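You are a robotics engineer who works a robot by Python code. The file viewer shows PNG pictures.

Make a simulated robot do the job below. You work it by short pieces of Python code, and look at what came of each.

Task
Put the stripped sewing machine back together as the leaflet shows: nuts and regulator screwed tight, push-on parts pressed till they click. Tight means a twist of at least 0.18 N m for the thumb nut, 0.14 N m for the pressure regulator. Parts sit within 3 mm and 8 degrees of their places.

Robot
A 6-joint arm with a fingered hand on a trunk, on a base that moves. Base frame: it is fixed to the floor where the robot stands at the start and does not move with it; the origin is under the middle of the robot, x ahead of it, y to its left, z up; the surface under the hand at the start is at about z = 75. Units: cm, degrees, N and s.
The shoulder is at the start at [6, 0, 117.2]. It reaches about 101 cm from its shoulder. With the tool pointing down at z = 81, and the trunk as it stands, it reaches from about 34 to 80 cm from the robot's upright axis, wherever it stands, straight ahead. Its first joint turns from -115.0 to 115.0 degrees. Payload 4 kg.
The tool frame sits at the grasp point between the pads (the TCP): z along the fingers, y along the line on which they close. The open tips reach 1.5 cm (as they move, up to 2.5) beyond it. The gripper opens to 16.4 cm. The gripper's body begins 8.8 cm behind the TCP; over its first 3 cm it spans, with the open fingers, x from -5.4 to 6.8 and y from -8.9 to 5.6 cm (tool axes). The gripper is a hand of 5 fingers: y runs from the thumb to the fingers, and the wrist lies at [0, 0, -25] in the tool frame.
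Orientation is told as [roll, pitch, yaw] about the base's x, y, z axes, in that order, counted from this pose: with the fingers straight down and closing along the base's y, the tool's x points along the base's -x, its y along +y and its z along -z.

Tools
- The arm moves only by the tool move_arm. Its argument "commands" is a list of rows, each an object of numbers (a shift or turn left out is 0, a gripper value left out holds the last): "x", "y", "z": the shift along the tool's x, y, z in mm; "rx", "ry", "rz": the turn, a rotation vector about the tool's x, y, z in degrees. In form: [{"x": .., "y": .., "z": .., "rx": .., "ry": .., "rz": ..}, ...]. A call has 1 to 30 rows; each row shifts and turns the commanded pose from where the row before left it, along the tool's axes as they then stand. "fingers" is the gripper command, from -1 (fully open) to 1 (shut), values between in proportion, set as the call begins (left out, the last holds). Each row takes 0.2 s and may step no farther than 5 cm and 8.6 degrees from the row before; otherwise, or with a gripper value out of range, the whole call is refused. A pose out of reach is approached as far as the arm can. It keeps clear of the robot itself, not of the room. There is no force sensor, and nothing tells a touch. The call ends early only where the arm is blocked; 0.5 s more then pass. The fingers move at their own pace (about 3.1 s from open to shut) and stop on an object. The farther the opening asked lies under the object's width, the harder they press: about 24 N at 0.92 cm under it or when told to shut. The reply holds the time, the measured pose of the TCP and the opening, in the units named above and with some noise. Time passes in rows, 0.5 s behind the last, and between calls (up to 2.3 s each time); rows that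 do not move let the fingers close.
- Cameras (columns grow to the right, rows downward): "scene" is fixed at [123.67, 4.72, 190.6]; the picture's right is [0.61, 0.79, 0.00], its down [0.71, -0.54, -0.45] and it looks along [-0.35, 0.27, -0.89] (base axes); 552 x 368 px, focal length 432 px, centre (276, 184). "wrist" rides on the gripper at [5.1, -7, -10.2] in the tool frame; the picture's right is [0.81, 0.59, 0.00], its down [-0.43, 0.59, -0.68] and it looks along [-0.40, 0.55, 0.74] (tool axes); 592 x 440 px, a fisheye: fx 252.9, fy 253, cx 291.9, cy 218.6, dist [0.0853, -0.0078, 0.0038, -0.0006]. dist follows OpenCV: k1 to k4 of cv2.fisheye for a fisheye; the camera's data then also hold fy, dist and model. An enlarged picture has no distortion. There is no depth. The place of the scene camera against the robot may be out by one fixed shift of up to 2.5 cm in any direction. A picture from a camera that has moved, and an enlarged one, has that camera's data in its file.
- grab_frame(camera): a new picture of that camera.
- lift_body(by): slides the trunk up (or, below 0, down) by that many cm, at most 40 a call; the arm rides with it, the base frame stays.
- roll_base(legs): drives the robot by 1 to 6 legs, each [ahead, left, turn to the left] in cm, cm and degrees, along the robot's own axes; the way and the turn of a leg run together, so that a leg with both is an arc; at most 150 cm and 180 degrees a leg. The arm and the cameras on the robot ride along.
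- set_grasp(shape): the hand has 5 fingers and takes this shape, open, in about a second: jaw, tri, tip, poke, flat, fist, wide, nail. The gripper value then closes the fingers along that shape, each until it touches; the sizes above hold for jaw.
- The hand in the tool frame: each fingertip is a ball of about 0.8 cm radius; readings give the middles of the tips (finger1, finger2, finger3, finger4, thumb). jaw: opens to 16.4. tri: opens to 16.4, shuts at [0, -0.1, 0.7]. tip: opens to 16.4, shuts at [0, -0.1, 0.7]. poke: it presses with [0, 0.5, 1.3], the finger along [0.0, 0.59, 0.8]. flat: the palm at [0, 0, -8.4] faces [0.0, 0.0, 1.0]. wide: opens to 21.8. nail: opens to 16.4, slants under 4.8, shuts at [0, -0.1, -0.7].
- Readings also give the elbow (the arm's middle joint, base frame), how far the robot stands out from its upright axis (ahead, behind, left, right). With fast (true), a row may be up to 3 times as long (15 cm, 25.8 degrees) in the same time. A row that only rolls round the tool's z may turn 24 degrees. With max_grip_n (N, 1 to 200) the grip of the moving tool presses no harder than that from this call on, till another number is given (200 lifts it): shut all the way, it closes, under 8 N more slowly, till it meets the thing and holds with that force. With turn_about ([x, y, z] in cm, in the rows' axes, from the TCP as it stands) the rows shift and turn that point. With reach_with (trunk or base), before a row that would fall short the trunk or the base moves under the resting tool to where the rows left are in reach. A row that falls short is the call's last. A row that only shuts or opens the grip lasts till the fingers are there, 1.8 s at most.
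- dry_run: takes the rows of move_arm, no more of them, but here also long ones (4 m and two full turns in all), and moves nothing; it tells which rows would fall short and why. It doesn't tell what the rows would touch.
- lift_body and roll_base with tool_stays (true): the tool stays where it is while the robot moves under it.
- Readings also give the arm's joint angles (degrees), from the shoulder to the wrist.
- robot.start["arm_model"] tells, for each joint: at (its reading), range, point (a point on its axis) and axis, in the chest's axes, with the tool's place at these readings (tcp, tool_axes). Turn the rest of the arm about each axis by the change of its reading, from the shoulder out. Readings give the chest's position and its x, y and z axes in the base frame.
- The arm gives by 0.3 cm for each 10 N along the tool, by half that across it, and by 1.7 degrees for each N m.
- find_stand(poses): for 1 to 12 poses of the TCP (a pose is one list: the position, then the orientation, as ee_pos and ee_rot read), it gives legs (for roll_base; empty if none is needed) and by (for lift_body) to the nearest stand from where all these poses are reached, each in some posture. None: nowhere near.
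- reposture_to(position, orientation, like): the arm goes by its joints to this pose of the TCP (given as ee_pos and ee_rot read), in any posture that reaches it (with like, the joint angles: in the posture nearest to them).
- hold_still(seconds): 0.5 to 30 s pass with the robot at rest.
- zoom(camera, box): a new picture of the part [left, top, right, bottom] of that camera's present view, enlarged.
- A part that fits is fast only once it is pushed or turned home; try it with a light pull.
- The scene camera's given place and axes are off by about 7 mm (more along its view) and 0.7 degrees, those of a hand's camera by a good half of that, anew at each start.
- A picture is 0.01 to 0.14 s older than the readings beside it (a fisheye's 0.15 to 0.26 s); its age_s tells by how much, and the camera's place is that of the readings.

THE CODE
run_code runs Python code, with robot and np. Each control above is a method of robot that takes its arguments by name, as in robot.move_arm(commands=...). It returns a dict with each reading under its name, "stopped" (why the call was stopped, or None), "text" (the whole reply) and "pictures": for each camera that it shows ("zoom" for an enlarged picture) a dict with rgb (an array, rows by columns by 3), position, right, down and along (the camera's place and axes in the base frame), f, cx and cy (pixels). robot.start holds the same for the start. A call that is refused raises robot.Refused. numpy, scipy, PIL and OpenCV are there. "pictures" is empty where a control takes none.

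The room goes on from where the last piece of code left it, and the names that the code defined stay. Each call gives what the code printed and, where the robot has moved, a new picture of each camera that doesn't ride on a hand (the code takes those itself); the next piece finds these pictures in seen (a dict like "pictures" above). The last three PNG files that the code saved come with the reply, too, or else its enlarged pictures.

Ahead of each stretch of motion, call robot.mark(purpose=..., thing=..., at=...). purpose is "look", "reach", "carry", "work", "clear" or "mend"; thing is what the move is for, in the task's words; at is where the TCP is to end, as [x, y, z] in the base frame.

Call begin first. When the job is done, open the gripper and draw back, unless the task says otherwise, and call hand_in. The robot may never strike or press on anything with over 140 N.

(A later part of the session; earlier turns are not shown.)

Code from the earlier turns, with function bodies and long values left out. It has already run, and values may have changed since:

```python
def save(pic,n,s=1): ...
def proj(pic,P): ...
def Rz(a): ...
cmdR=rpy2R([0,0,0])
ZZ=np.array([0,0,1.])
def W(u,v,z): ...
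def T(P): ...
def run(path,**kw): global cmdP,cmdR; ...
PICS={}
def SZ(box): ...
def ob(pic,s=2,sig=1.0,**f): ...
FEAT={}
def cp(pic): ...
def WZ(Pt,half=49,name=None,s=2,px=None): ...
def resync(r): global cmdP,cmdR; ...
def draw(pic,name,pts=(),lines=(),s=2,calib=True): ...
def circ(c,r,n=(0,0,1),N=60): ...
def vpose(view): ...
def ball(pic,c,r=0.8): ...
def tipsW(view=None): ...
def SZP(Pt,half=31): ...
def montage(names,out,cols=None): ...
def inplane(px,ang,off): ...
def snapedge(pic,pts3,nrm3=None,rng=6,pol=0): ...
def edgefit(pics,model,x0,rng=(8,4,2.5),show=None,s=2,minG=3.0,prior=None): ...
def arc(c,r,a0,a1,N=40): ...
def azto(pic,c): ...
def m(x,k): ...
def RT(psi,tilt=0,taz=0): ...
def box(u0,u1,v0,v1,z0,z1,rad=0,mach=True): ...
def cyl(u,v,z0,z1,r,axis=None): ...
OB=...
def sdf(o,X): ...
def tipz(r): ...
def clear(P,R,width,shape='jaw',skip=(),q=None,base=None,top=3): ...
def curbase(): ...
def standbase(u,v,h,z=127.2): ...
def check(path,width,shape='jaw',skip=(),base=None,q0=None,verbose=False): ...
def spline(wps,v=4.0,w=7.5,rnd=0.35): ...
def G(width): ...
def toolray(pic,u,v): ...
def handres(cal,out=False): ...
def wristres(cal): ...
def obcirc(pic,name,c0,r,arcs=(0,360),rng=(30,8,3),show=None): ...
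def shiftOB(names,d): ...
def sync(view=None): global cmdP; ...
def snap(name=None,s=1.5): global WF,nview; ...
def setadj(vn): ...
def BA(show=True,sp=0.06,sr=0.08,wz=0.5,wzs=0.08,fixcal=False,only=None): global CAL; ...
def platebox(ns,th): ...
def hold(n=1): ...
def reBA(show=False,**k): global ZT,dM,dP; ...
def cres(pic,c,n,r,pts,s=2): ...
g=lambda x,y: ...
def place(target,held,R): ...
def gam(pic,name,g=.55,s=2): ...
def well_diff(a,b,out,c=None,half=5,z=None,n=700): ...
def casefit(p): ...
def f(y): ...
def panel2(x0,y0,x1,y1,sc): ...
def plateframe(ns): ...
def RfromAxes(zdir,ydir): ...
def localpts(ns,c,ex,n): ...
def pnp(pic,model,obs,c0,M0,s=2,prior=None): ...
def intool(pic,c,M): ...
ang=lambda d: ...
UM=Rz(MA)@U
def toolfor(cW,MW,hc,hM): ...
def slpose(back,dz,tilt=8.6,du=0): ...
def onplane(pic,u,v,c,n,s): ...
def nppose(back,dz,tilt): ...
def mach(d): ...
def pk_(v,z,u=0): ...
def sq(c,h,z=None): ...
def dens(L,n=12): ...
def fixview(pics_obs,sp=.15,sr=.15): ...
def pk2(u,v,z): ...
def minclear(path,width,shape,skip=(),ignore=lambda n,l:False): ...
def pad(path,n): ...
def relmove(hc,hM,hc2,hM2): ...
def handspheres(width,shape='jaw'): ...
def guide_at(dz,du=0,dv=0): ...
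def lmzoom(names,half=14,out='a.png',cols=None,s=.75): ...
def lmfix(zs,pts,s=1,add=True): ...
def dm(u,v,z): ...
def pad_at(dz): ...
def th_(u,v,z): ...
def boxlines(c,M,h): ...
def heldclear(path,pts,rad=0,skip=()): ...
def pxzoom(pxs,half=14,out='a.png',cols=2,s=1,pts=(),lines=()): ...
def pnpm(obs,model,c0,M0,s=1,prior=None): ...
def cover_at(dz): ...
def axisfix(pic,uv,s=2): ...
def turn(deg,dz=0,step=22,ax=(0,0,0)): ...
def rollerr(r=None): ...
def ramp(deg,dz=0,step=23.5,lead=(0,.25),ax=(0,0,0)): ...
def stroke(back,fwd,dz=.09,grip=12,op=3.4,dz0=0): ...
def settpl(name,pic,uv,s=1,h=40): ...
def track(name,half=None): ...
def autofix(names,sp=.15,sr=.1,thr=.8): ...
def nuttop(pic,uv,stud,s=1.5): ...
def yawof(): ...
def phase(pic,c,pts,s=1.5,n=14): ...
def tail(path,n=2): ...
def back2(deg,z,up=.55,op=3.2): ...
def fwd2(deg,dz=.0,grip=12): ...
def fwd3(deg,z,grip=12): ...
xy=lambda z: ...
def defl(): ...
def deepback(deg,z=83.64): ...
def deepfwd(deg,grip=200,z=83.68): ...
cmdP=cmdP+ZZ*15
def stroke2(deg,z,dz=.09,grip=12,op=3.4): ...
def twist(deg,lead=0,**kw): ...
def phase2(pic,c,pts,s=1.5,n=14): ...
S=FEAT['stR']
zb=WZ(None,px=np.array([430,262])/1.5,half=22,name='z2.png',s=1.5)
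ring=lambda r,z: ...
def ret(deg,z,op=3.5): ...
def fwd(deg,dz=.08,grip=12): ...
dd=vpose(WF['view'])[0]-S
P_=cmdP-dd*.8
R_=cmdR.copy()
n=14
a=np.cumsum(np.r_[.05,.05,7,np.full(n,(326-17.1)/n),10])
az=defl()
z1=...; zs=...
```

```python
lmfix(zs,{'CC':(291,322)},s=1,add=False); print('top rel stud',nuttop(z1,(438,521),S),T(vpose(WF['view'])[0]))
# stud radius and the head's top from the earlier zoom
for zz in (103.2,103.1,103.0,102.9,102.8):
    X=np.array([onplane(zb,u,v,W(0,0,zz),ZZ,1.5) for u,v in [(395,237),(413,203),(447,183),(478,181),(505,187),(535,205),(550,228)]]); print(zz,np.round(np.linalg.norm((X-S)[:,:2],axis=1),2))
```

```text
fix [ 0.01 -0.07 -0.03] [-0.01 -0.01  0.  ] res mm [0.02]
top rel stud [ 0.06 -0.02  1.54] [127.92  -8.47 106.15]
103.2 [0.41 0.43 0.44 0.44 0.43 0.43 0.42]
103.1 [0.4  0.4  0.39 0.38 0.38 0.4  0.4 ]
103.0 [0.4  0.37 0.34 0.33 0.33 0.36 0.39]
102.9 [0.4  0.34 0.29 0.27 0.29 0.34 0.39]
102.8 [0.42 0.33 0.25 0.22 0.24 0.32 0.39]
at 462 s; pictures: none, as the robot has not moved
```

```python
zprev=(z1,zs['CC'])
az=fwd(200,dz=.06); tot=200
while az[:4].mean()>-7 and tot<320:
    d=min(326-tot,63); az=twist(d); tot+=d
print(tot); snap(); z3=WZ(S+ZZ*1.0,half=50,name='z3.png',s=1.5)
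```

```text
t 465.3 stop None T [127.82  -8.54 106.02] err(uvz) [-0.12 -0.18 -0.14] rot [0.0, -0.4, -160.3] rerr [-0.13  0.38  0.1 ] w 2.41 q [-37.5, 57.3, 0.0, 47.8, -0.3, 74.9, 39.6]
defl [-2.5 -0.5 -2.   1.   0. ] r [1.91 1.95 1.86 1.87 1.9 ] z [0.6  0.6  0.57 0.68 0.64] roll -0.1
t 466.6 stop None T [127.79  -8.52 106.01] err(uvz) [-0.16 -0.16 -0.15] rot [0.0, 0.1, 136.7] rerr [-0.07 -0.07  0.1 ] w 2.4 q [-37.4, 57.0, 0.0, 48.5, 0.0, 74.4, 102.3]
defl [-2.5 -0.5 -2.   1.   0. ] r [1.91 1.95 1.86 1.87 1.9 ] z [0.6  0.6  0.57 0.68 0.64] roll -0.1
t 468.1 stop None T [127.79  -8.48 105.99] err(uvz) [-0.15 -0.12 -0.17] rot [0.1, 0.1, 73.6] rerr [-0.07  0.12 -0.  ] w 2.39 q [-37.5, 56.9, 0.0, 48.6, -0.1, 74.4, 165.5]
defl [-2.5 -0.5 -2.   1.   0. ] r [1.91 1.95 1.86 1.87 1.9 ] z [0.6  0.6  0.57 0.68 0.64] roll 0.0
326
at 468 s; pictures: scene, z3.png
```

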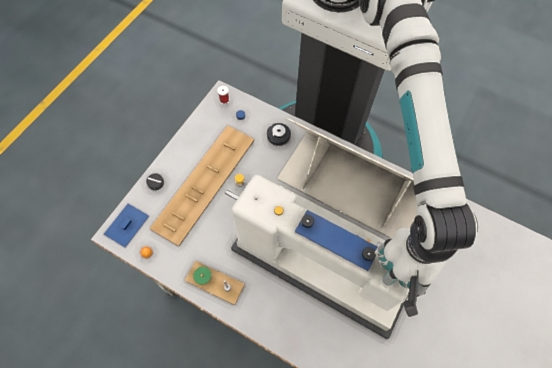

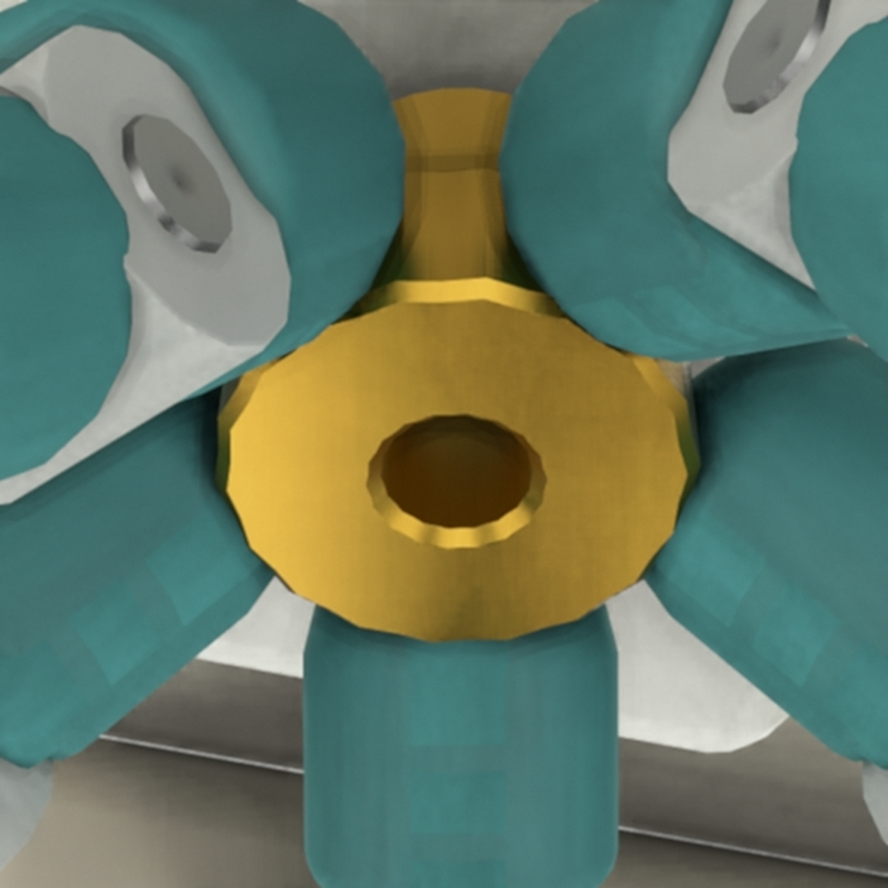

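```python
ret(326,106.2); snap(); z1=WZ(S+ZZ*1.0,half=50,name='z1.png',s=1.5); zs=lmzoom(['CC'],half=20,out='a.png',cols=1,s=1)
```

```text
t 471.8 stop None T [128.02  -8.46 106.08] err(uvz) [ 0.08 -0.1  -0.12] rot [0.0, 0.2, 39.8] rerr [-0.13  0.15  0.2 ] w 3.52 q [-37.5, 57.0, 0.0, 48.3, -0.2, 74.6, -160.7]
at 472 s; pictures: scene, z1.png, a.png
```

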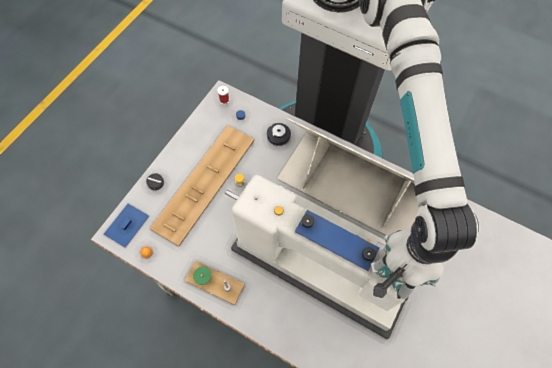

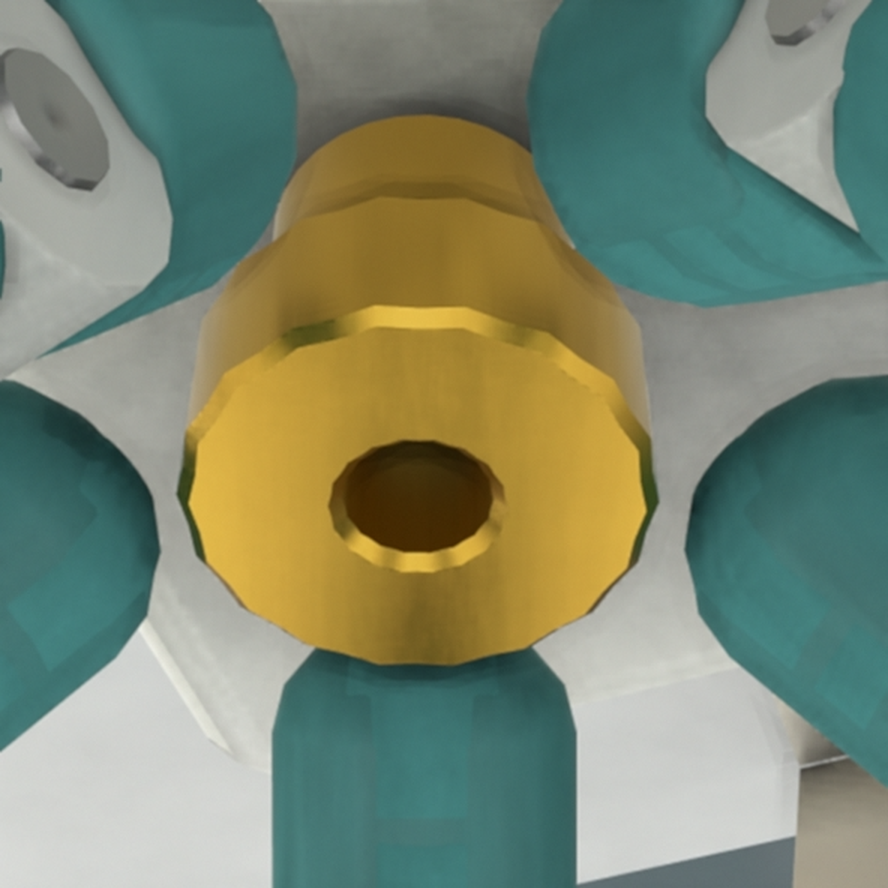

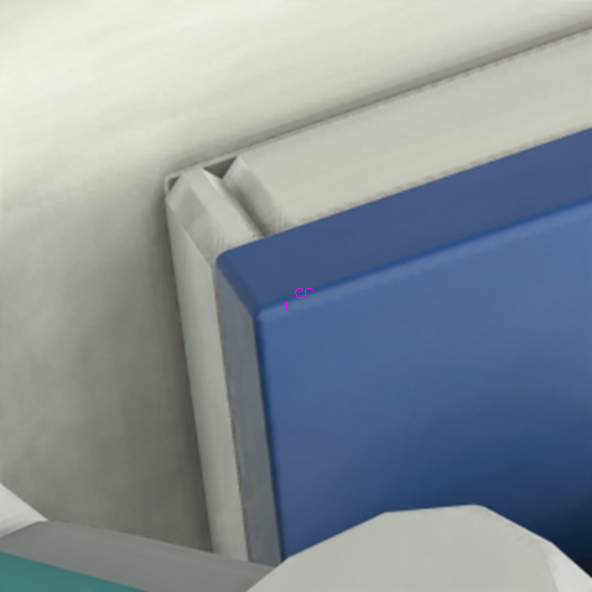

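```python
lmfix(zs,{'CC':(259,315)},s=1,add=False); print('top rel stud',nuttop(z1,(418,506),S),T(vpose(WF['view'])[0]))
# pose from the head's own size
Pv,Rv=vpose(WF['view'])
print(phase2(z1,S+ZZ*1.5,[(370,326),(462,328),(547,353),(609,401),(641,462),(643,500),(194,500),(196,441),(381,662),(459,664),(533,647),(309,644),(245,606)],n=18))
zz=robot.zoom(camera='scene',box=[370,245,430,305])['pictures']['zoom']; save(zz,'s.png',1.5)
```

```text
fix [-0.12 -0.01  0.02] [-0.01  0.02  0.01] res mm [0.03]
top rel stud [ 0.04 -0.01  1.48] [127.91  -8.5  106.09]
(np.float64(0.796164767093749), np.float64(1.3136288257740933), array([127.92,  -8.44, 105.93]))
at 472 s; pictures: s.png
```

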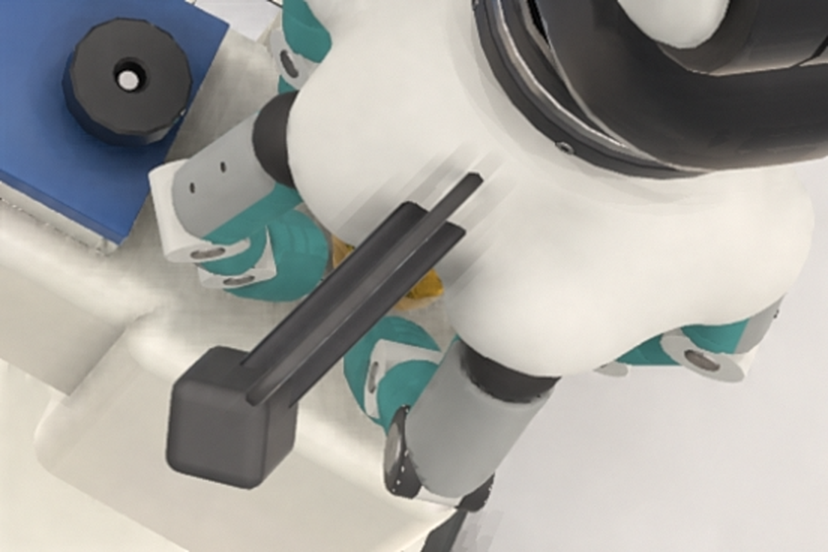

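```python
az=fwd(150,dz=.04); tot=150
while az[:4].mean()>-7 and tot<320:
    d=min(326-tot,88); az=twist(d); tot+=d
print(tot); snap(); z3=WZ(S+ZZ*1.0,half=50,name='z3.png',s=1.5)
```

```text
t 474.6 stop None T [127.96  -8.36 106.  ] err(uvz) [ 0.01 -0.   -0.16] rot [-0.4, -0.2, -110.2] rerr [-0.05  0.44  0.2 ] w 2.28 q [-37.5, 57.2, 0.0, 48.0, -0.2, 74.8, -10.6]
defl [ 1.8  0.2 -0.6 -0.9  1.5] r [1.9  1.95 1.9  1.94 1.91] z [0.61 0.61 0.68 0.64 0.69] roll -0.2
t 476.2 stop None T [127.96  -8.33 105.98] err(uvz) [ 0.02  0.03 -0.18] rot [0.1, -0.2, 161.7] rerr [-0.03  0.22  0.1 ] w 2.29 q [-37.5, 57.2, 0.0, 48.2, -0.1, 74.7, 77.4]
defl [-0.6  0.2 -0.6 -0.9  0. ] r [1.97 1.95 1.9  1.94 1.98] z [0.74 0.61 0.68 0.64 0.54] roll -0.1
t 477.7 stop None T [128.    -8.33 105.96] err(uvz) [ 0.06  0.03 -0.2 ] rot [-0.1, 0.0, 73.4] rerr [-0.03 -0.1  -0.2 ] w 2.26 q [-37.4, 56.8, 0.0, 48.9, 0.0, 74.0, 165.6]
defl [-0.6  0.2 -0.6 -0.9 -0.3] r [1.97 1.95 1.9  1.94 1.94] z [0.74 0.61 0.68 0.64 0.74] roll 0.2
326
at 478 s; pictures: scene, z3.png
```

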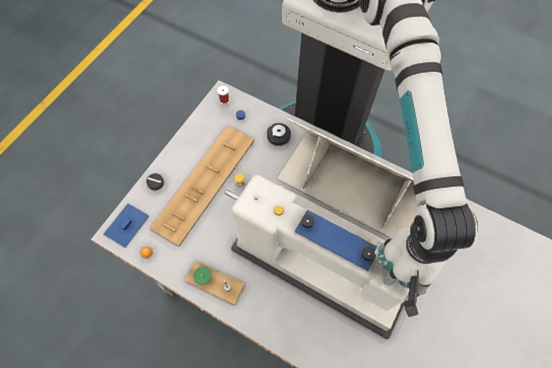

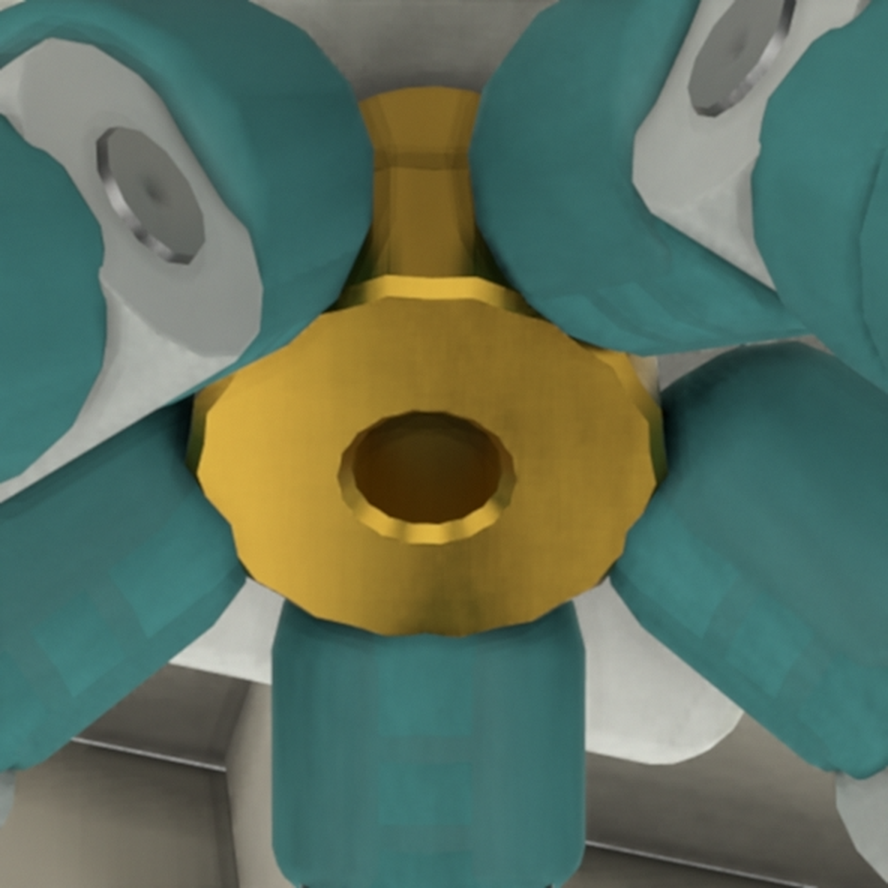

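```python
P_=cmdP.copy(); R_=cmdR.copy(); z3a=z3
r=run([(P_+ZZ*d,R_) for d in (.2,.38,.4,.4)]); defl()
snap(); z3=WZ(S+ZZ*1.0,half=50,name='z3.png',s=1.5)
```

```text
t 478.5 stop None T [127.99  -8.32 106.  ] err(uvz) [ 0.05  0.04 -0.56] rot [0.0, 0.0, 73.6] rerr [ 0.  0. -0.] w 2.26 q [-37.4, 56.6, 0.0, 49.1, 0.1, 74.1, 165.4]
defl [-0.6  0.2 -0.6 -0.9 -0.3] r [1.97 1.95 1.9  1.94 1.94] z [0.74 0.61 0.68 0.64 0.74] roll 0.0
at 479 s; pictures: scene, z3.png
```

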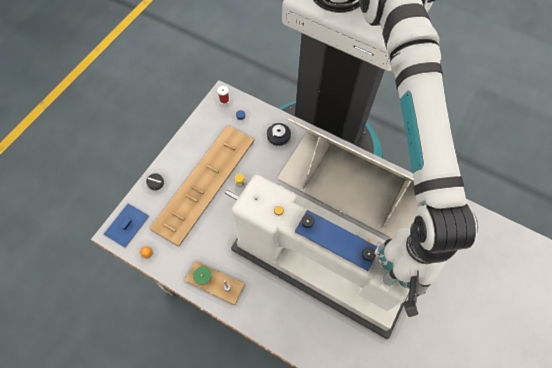

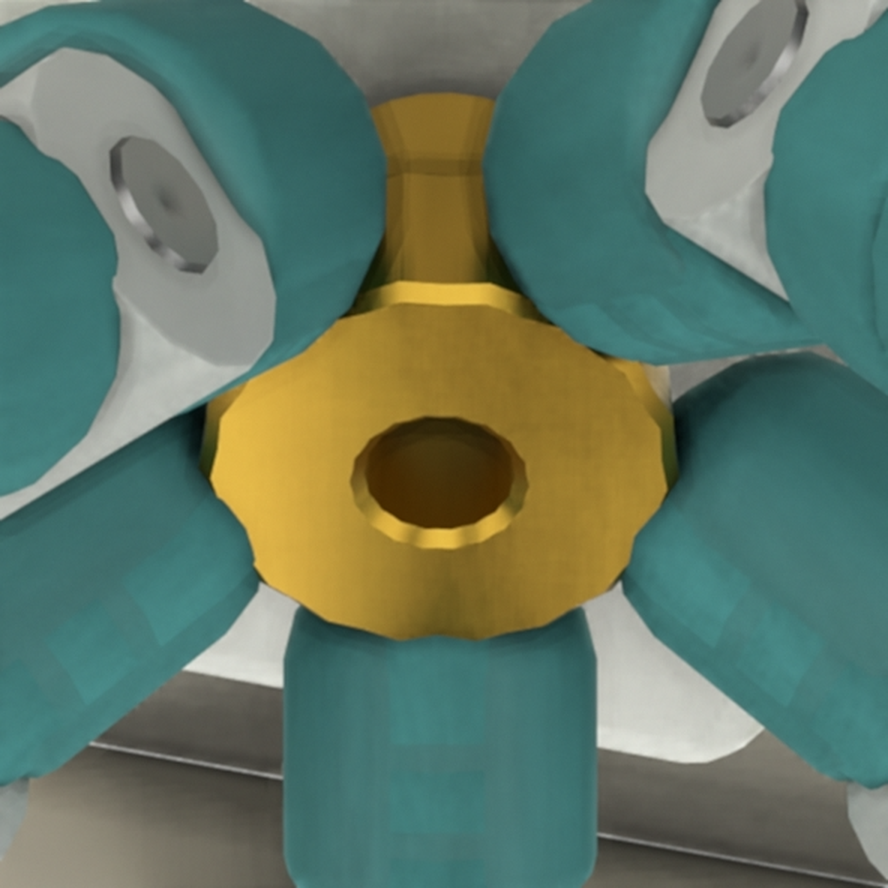

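```python
cmdP=cmdP+W(-.04,-.03,0); cmdP=cmdP-W(-.04,-.03,0)
ret(326,106.15)
az=twist(170,lead=3,fingers=1,max_grip_n=200); tot=170
while az[:4].mean()>-6 and tot<320:
    d=min(326-tot,40); az=twist(d); tot+=d
print(tot); snap(); z3=WZ(S+ZZ*1.0,half=50,name='z3.png',s=1.5)
```

```text
t 482.3 stop None T [127.97  -8.27 106.07] err(uvz) [ 0.03  0.09 -0.08] rot [-0.1, 0.0, 39.8] rerr [-0.08 -0.06  0.2 ] w 3.5 q [-37.5, 56.7, 0.0, 48.9, 0.0, 74.1, -160.8]
t 486.7 stop None T [128.03  -8.34 105.82] err(uvz) [ 0.09  0.02 -0.33] rot [0.0, -0.2, -129.9] rerr [-0.15  0.13  0.5 ] w 2.39 q [-37.5, 56.7, 0.0, 49.0, -0.2, 74.0, 9.1]
defl [-12.2  -0.8  -4.1  -3.7  -0.3] r [1.71 1.79 1.93 1.94 1.93] z [0.64 0.56 0.66 0.62 0.58] roll -0.5
t 488.0 stop None T [128.98  -8.3  106.49] err(uvz) [1.04 0.05 0.34] rot [0.2, 0.9, -170.1] rerr [-0.04 -0.92  0.3 ] w 2.23 q [-37.6, 56.5, 0.0, 48.7, 0.7, 73.7, 49.0]
defl [ -2.6  -5.6 -35.7  44.    1.8] r [0.77 1.18 1.77 1.66 1.3 ] z [0.14 0.28 0.22 0.21 0.26] roll -0.3
t 489.3 stop None T [128.81  -8.44 106.6 ] err(uvz) [ 0.86 -0.08  0.45] rot [-0.2, 1.1, 149.9] rerr [-0.38 -1.05  0.3 ] w 2.15 q [-37.6, 56.3, 0.0, 48.8, 0.4, 73.5, 89.2]
defl [-21.  -42.6 -65.4  38.6  -2.8] r [0.95 1.21 1.53 1.44 1.21] z [ 0.11  0.2  -0.13  0.32  0.21] roll -0.3
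250
at 489 s; pictures: scene, z3.png
```

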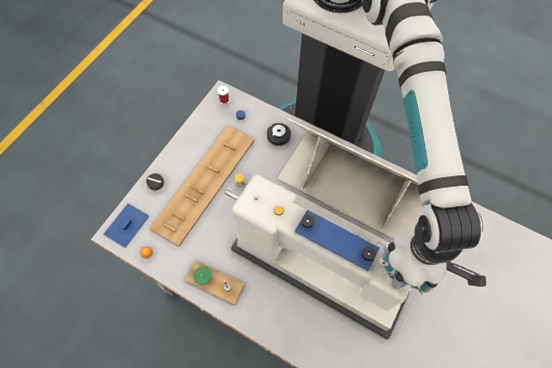

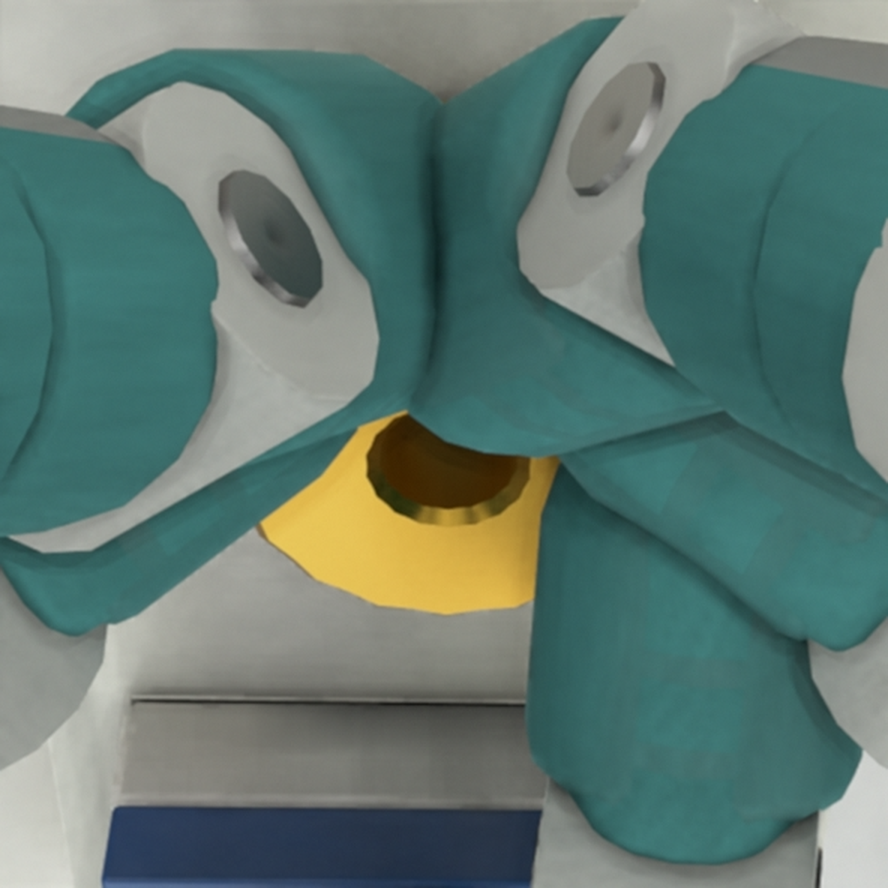

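```python
P_=W(T(S)[0]+.02,T(S)[1]+.0,106.1); R_=cmdR.copy()
run([(P_,R_@Rz(-x)) for x in (.03,.06,3,10,17,23,27,28,28.01)],fingers=G(3.7)); defl()
snap(); zA=WZ(S+ZZ*1.3,half=45,name='z1.png',s=1.5); print(yawof()); w0=WF
```

```text
t 494.7 stop None T [127.99  -8.41 106.01] err(uvz) [ 0.09  0.   -0.09] rot [0.2, -0.4, 177.6] rerr [-0.18  0.41 -0.01] w 3.75 q [-37.5, 57.4, 0.0, 47.8, -0.3, 74.9, 61.6]
defl [ 1.1 -0.2  2.1 -0.4 -0.2] r [2.61 2.68 2.66 2.64 2.66] z [0.74 0.71 0.6  0.74 0.72] roll 0.01
[-0.23 -0.44  0.07]
at 495 s; pictures: scene, z1.png
```

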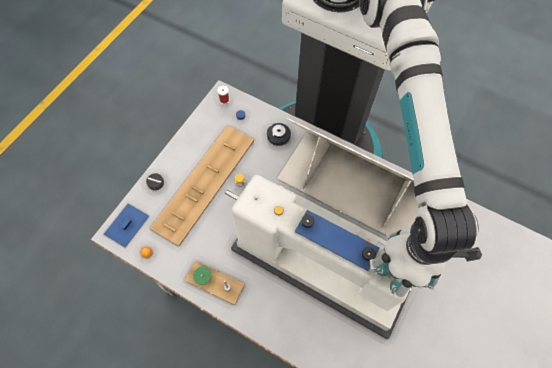

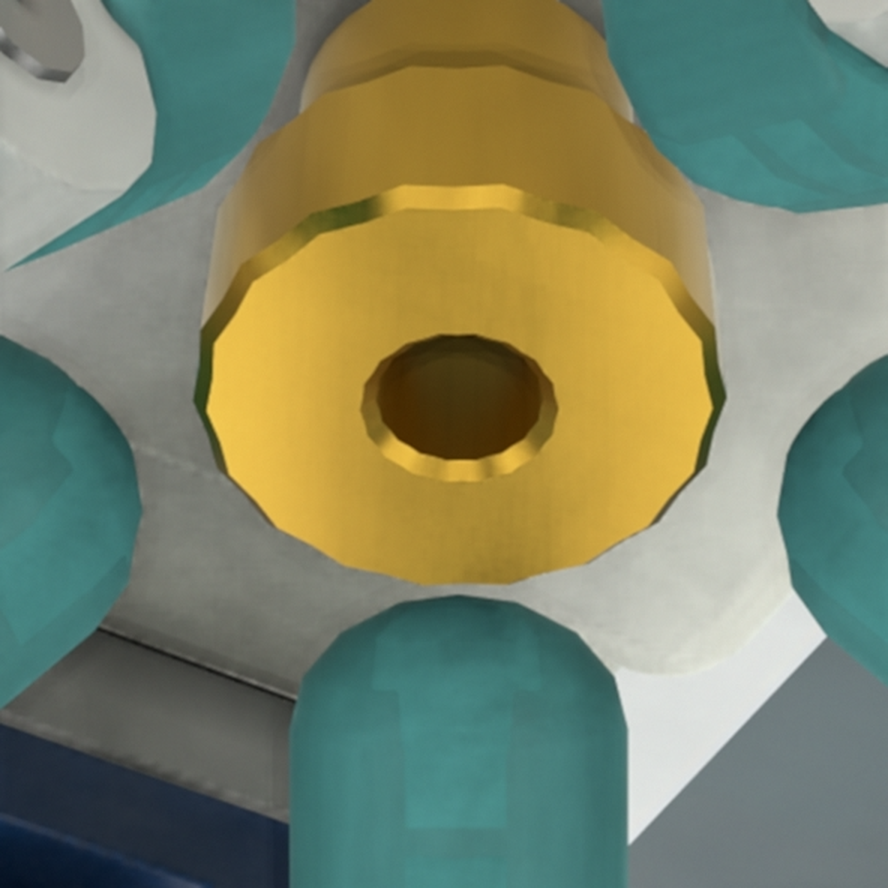

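```python
print(nuttop(zA,(460,408),S)); P_=cmdP.copy(); R_=cmdR.copy()
run([(P_,R_@Rz(x)) for x in (.02,.04,.06,.08,3,10,17,23,27,28,28.01)],fingers=1,max_grip_n=200); defl()
snap(); zB=WZ(S+ZZ*1.3,half=45,name='z2.png',s=1.5); print(yawof()); w1=WF
```

```text
[ 0.03 -0.06  1.  ]
t 497.8 stop None T [127.92  -8.38 105.86] err(uvz) [ 0.01  0.03 -0.24] rot [0.1, -0.2, 150.7] rerr [0.01 0.22 1.1 ] w 2.33 q [-37.3, 57.2, 0.0, 48.3, 0.1, 74.5, 88.2]
defl [ -1.2 -15.2 -12.8 -15.5   0.9] r [1.82 1.76 1.88 1.83 1.89] z [0.48 0.54 0.48 0.58 0.57] roll -1.1
[-0.12 -0.22 -1.06]
at 498 s; pictures: scene, z2.png
```

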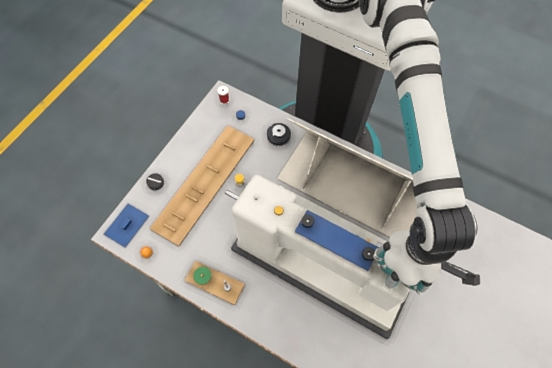

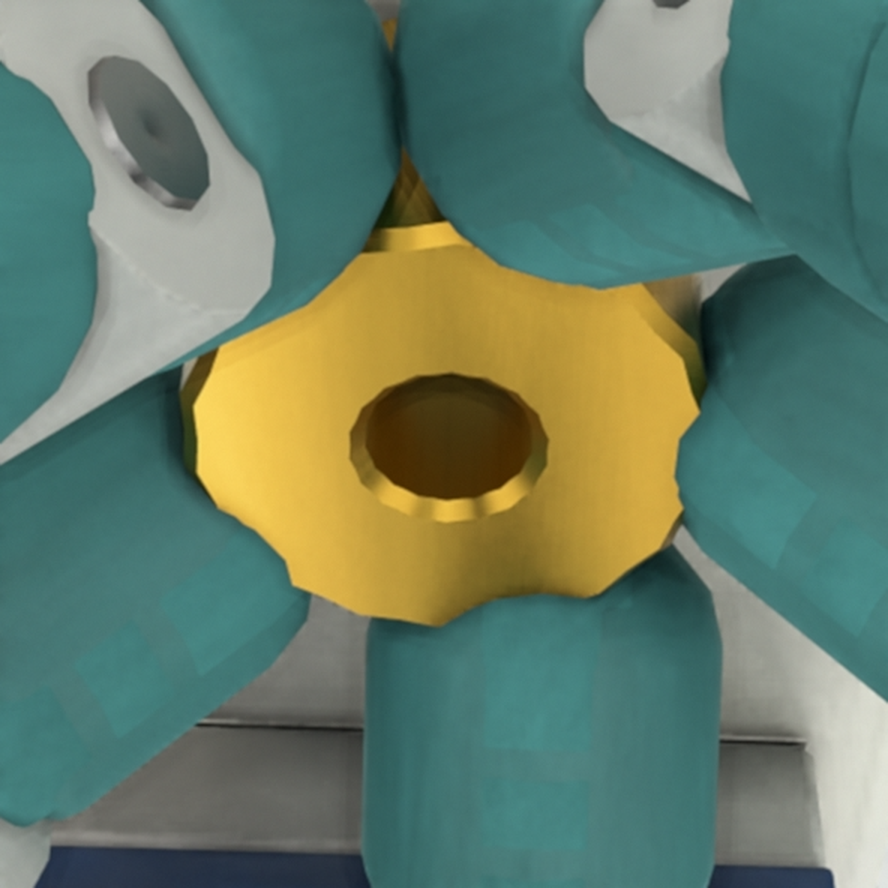

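```python
P_=cmdP.copy(); R_=cmdR.copy()
robot.mark(purpose='clear',thing='pressure regulator',at=[float(x) for x in P_+ZZ*4])
r=run([(P_+ZZ*dz,R_) for dz in (.02,.3,1.3,2.8,3.8,4,4)],fingers=G(4.6)); defl()
snap('w.png'); draw(WF,'w.png',pts=['stA','stB','CA','CB','CC','CD','stR','spst','boss'],s=1.5)
zz=SZP(FEAT['stA']) if False else None
```

```text
t 500.6 stop None T [127.95  -8.47 110.17] err(uvz) [ 0.04 -0.05  0.07] rot [0.1, -0.2, 149.8] rerr [0.01 0.22 0.2 ] w 4.52 q [-37.4, 55.9, 0.0, 44.7, 0.0, 79.4, 89.1]
defl [-1.8  0.2  0.8 -1.6 -0.8] r [3.07 3.02 3.16 3.12 3.03] z [0.82 0.59 0.68 0.74 0.64] roll -0.2
at 501 s; pictures: scene, w.png
```

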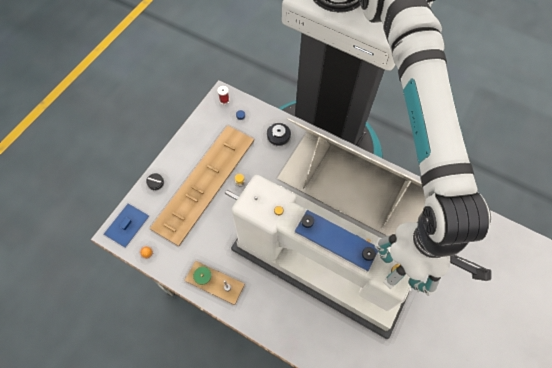

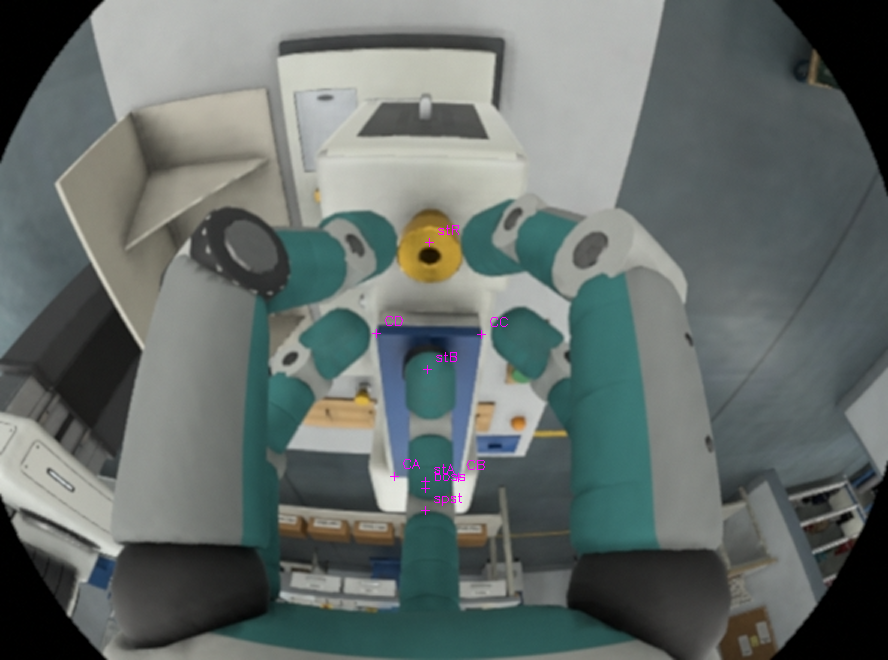

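```python
SC=dict(seen['scene'],view='s')
def SZP(Pt,half=31):
    c=proj(cp(SC),Pt); hx=half*1.5
    c[0]=np.clip(c[0],hx,552-hx); c[1]=np.clip(c[1],half,368-half)
    return SZ([float(x) for x in (c[0]-hx,c[1]-half,c[0]+hx,c[1]+half)])
OB['reg']=('cyl',np.array([FEAT['stR'][0],FEAT['stR'][1],104.48]),np.eye(3),1.38,1.4)
zs=lmzoom(['CC','CD'],half=14,out='a.png',cols=2,s=1)
PICS['end_a']=WZ(None,px=np.array([424,120])/1.5,half=60,name='z1.png',s=2)
PICS['peg_a']=WZ(None,px=np.array([425,108])/1.5,half=16,name='z2.png',s=1.5)
```

```text
at 501 s; pictures: a.png, z1.png, z2.png
```

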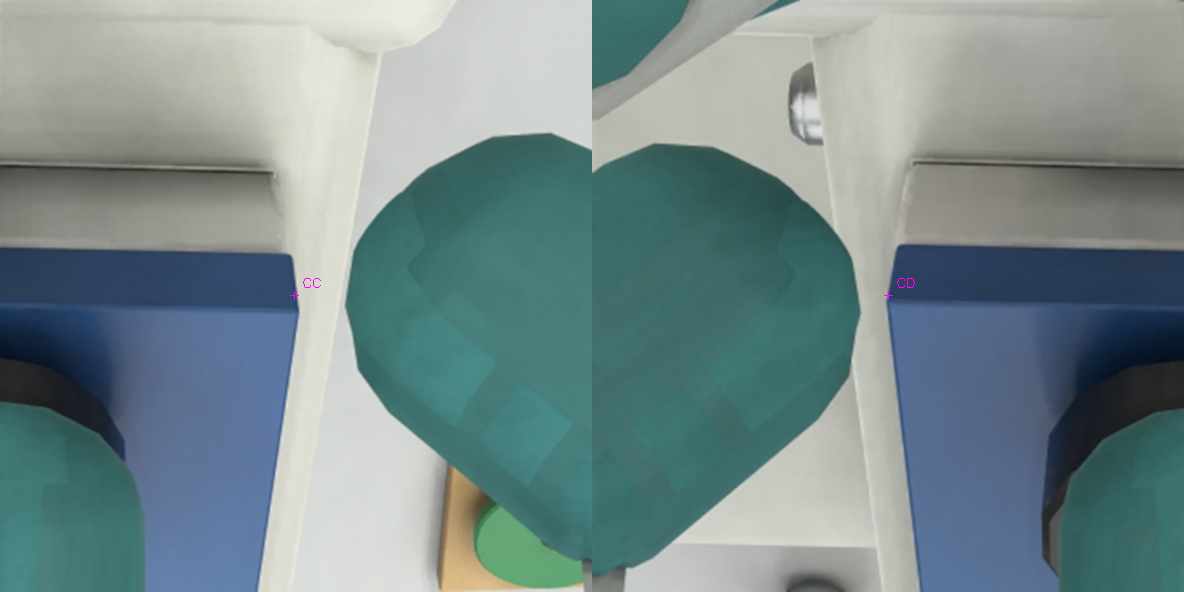

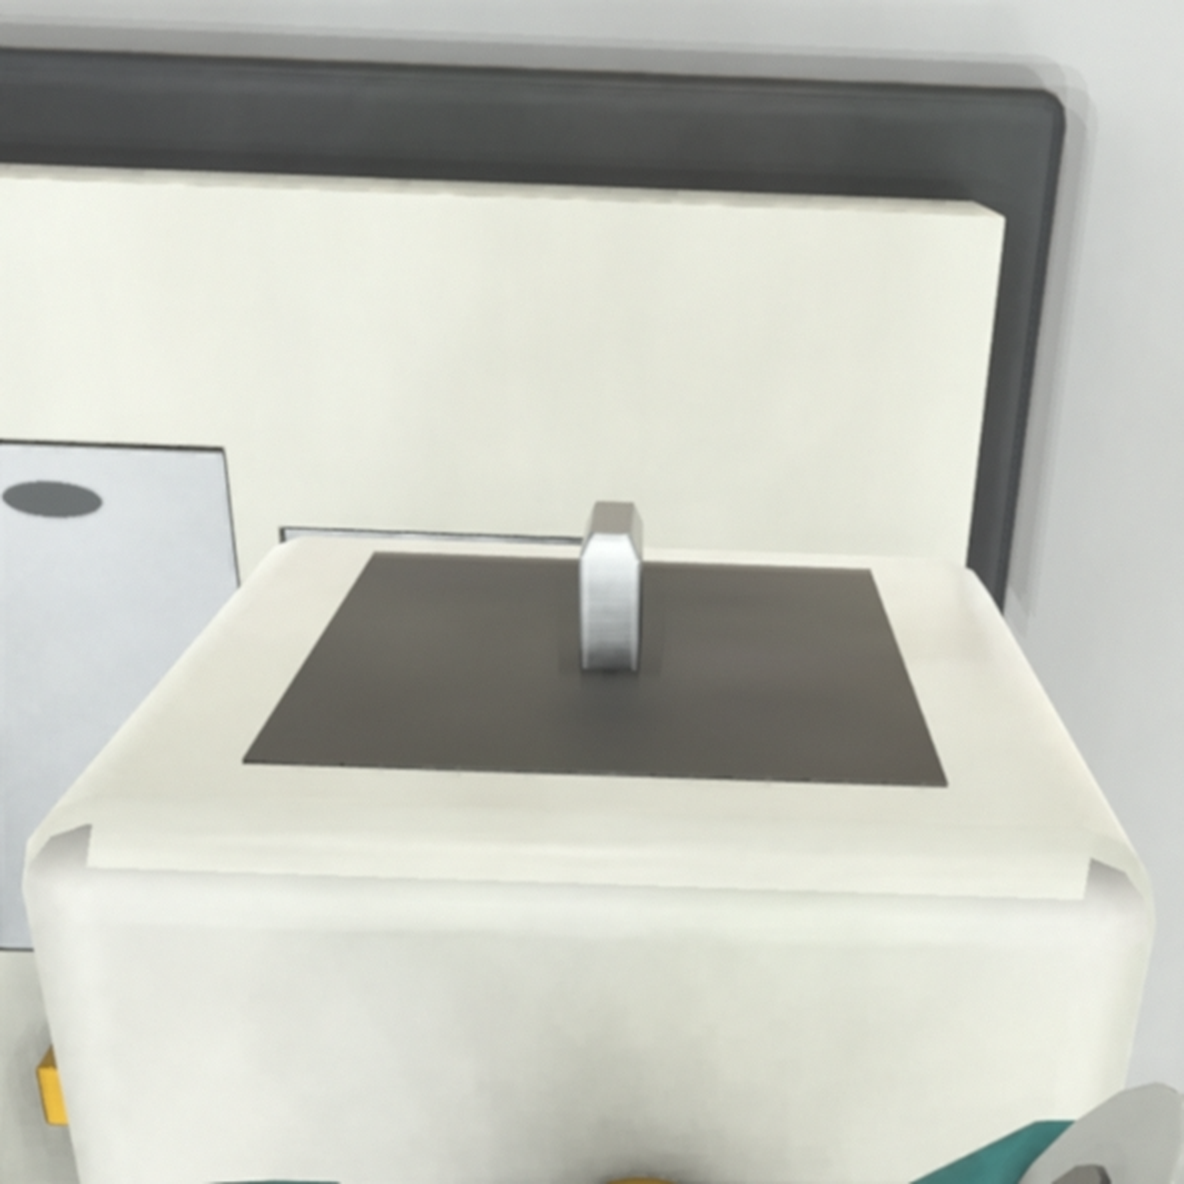

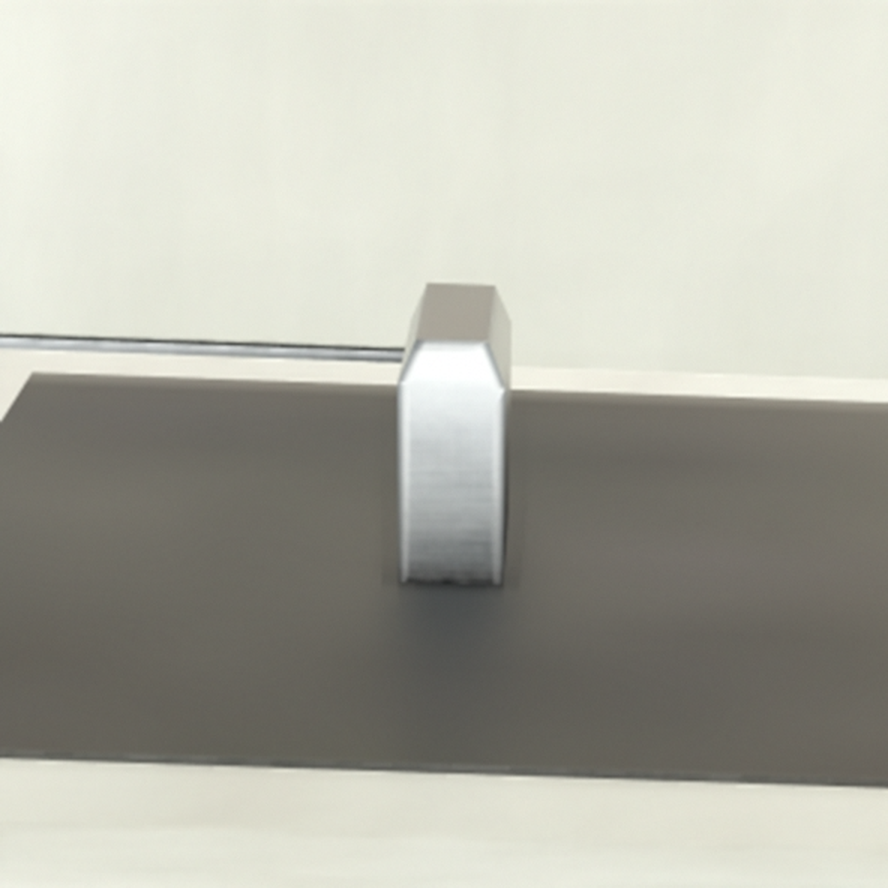

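```python
lmfix(zs,{'CC':(298,310),'CD':(888,301)},s=1)
ob(PICS['end_a'],s=2,eTL=(243,762),eTR=(948,786),eBL=(374,552),eBR=(871,570))
ob(PICS['peg_a'],s=1.5,pgTL=(415,343),pgTR=(487,343),pgBL=(427,283),pgBR=(495,286),pbL=(400,583),pbR=(504,585))
for n,uv in dict(eTL=(243,762),eTR=(948,786),eBL=(374,552),eBR=(871,570)).items(): print(n,T(onplane(PICS['end_a'],*uv,W(131.7,-8.2,97),UM,2)))
for n,uv in dict(pbL=(400,583),pbR=(504,585)).items(): print(n,T(onplane(PICS['peg_a'],*uv,W(131.7,-8.2,97),UM,1.5)))
for k in ('pin_a','felt_a','wheel_a','face_a','dial_a','ten_a'): save(PICS[k],k+'.png',1)
montage([k+'.png' for k in ('pin_a','felt_a','wheel_a','face_a','dial_a','ten_a')],'a.png',3)
zz=SZP(W(91,-25,78),24); save(zz,'s.png',2)
```

```text
fix [ 0.    0.01 -0.11] [0.08 0.   0.07] res mm [0.35 0.33]
eTL [131.67  -4.73 100.88]
eTR [131.73 -11.02 100.87]
eBL [131.67  -4.7   91.22]
eBR [131.73 -11.04  91.22]
pbL [131.69  -7.57  97.02]
pbR [131.7   -8.18  96.98]
at 501 s; pictures: a.png, s.png
```

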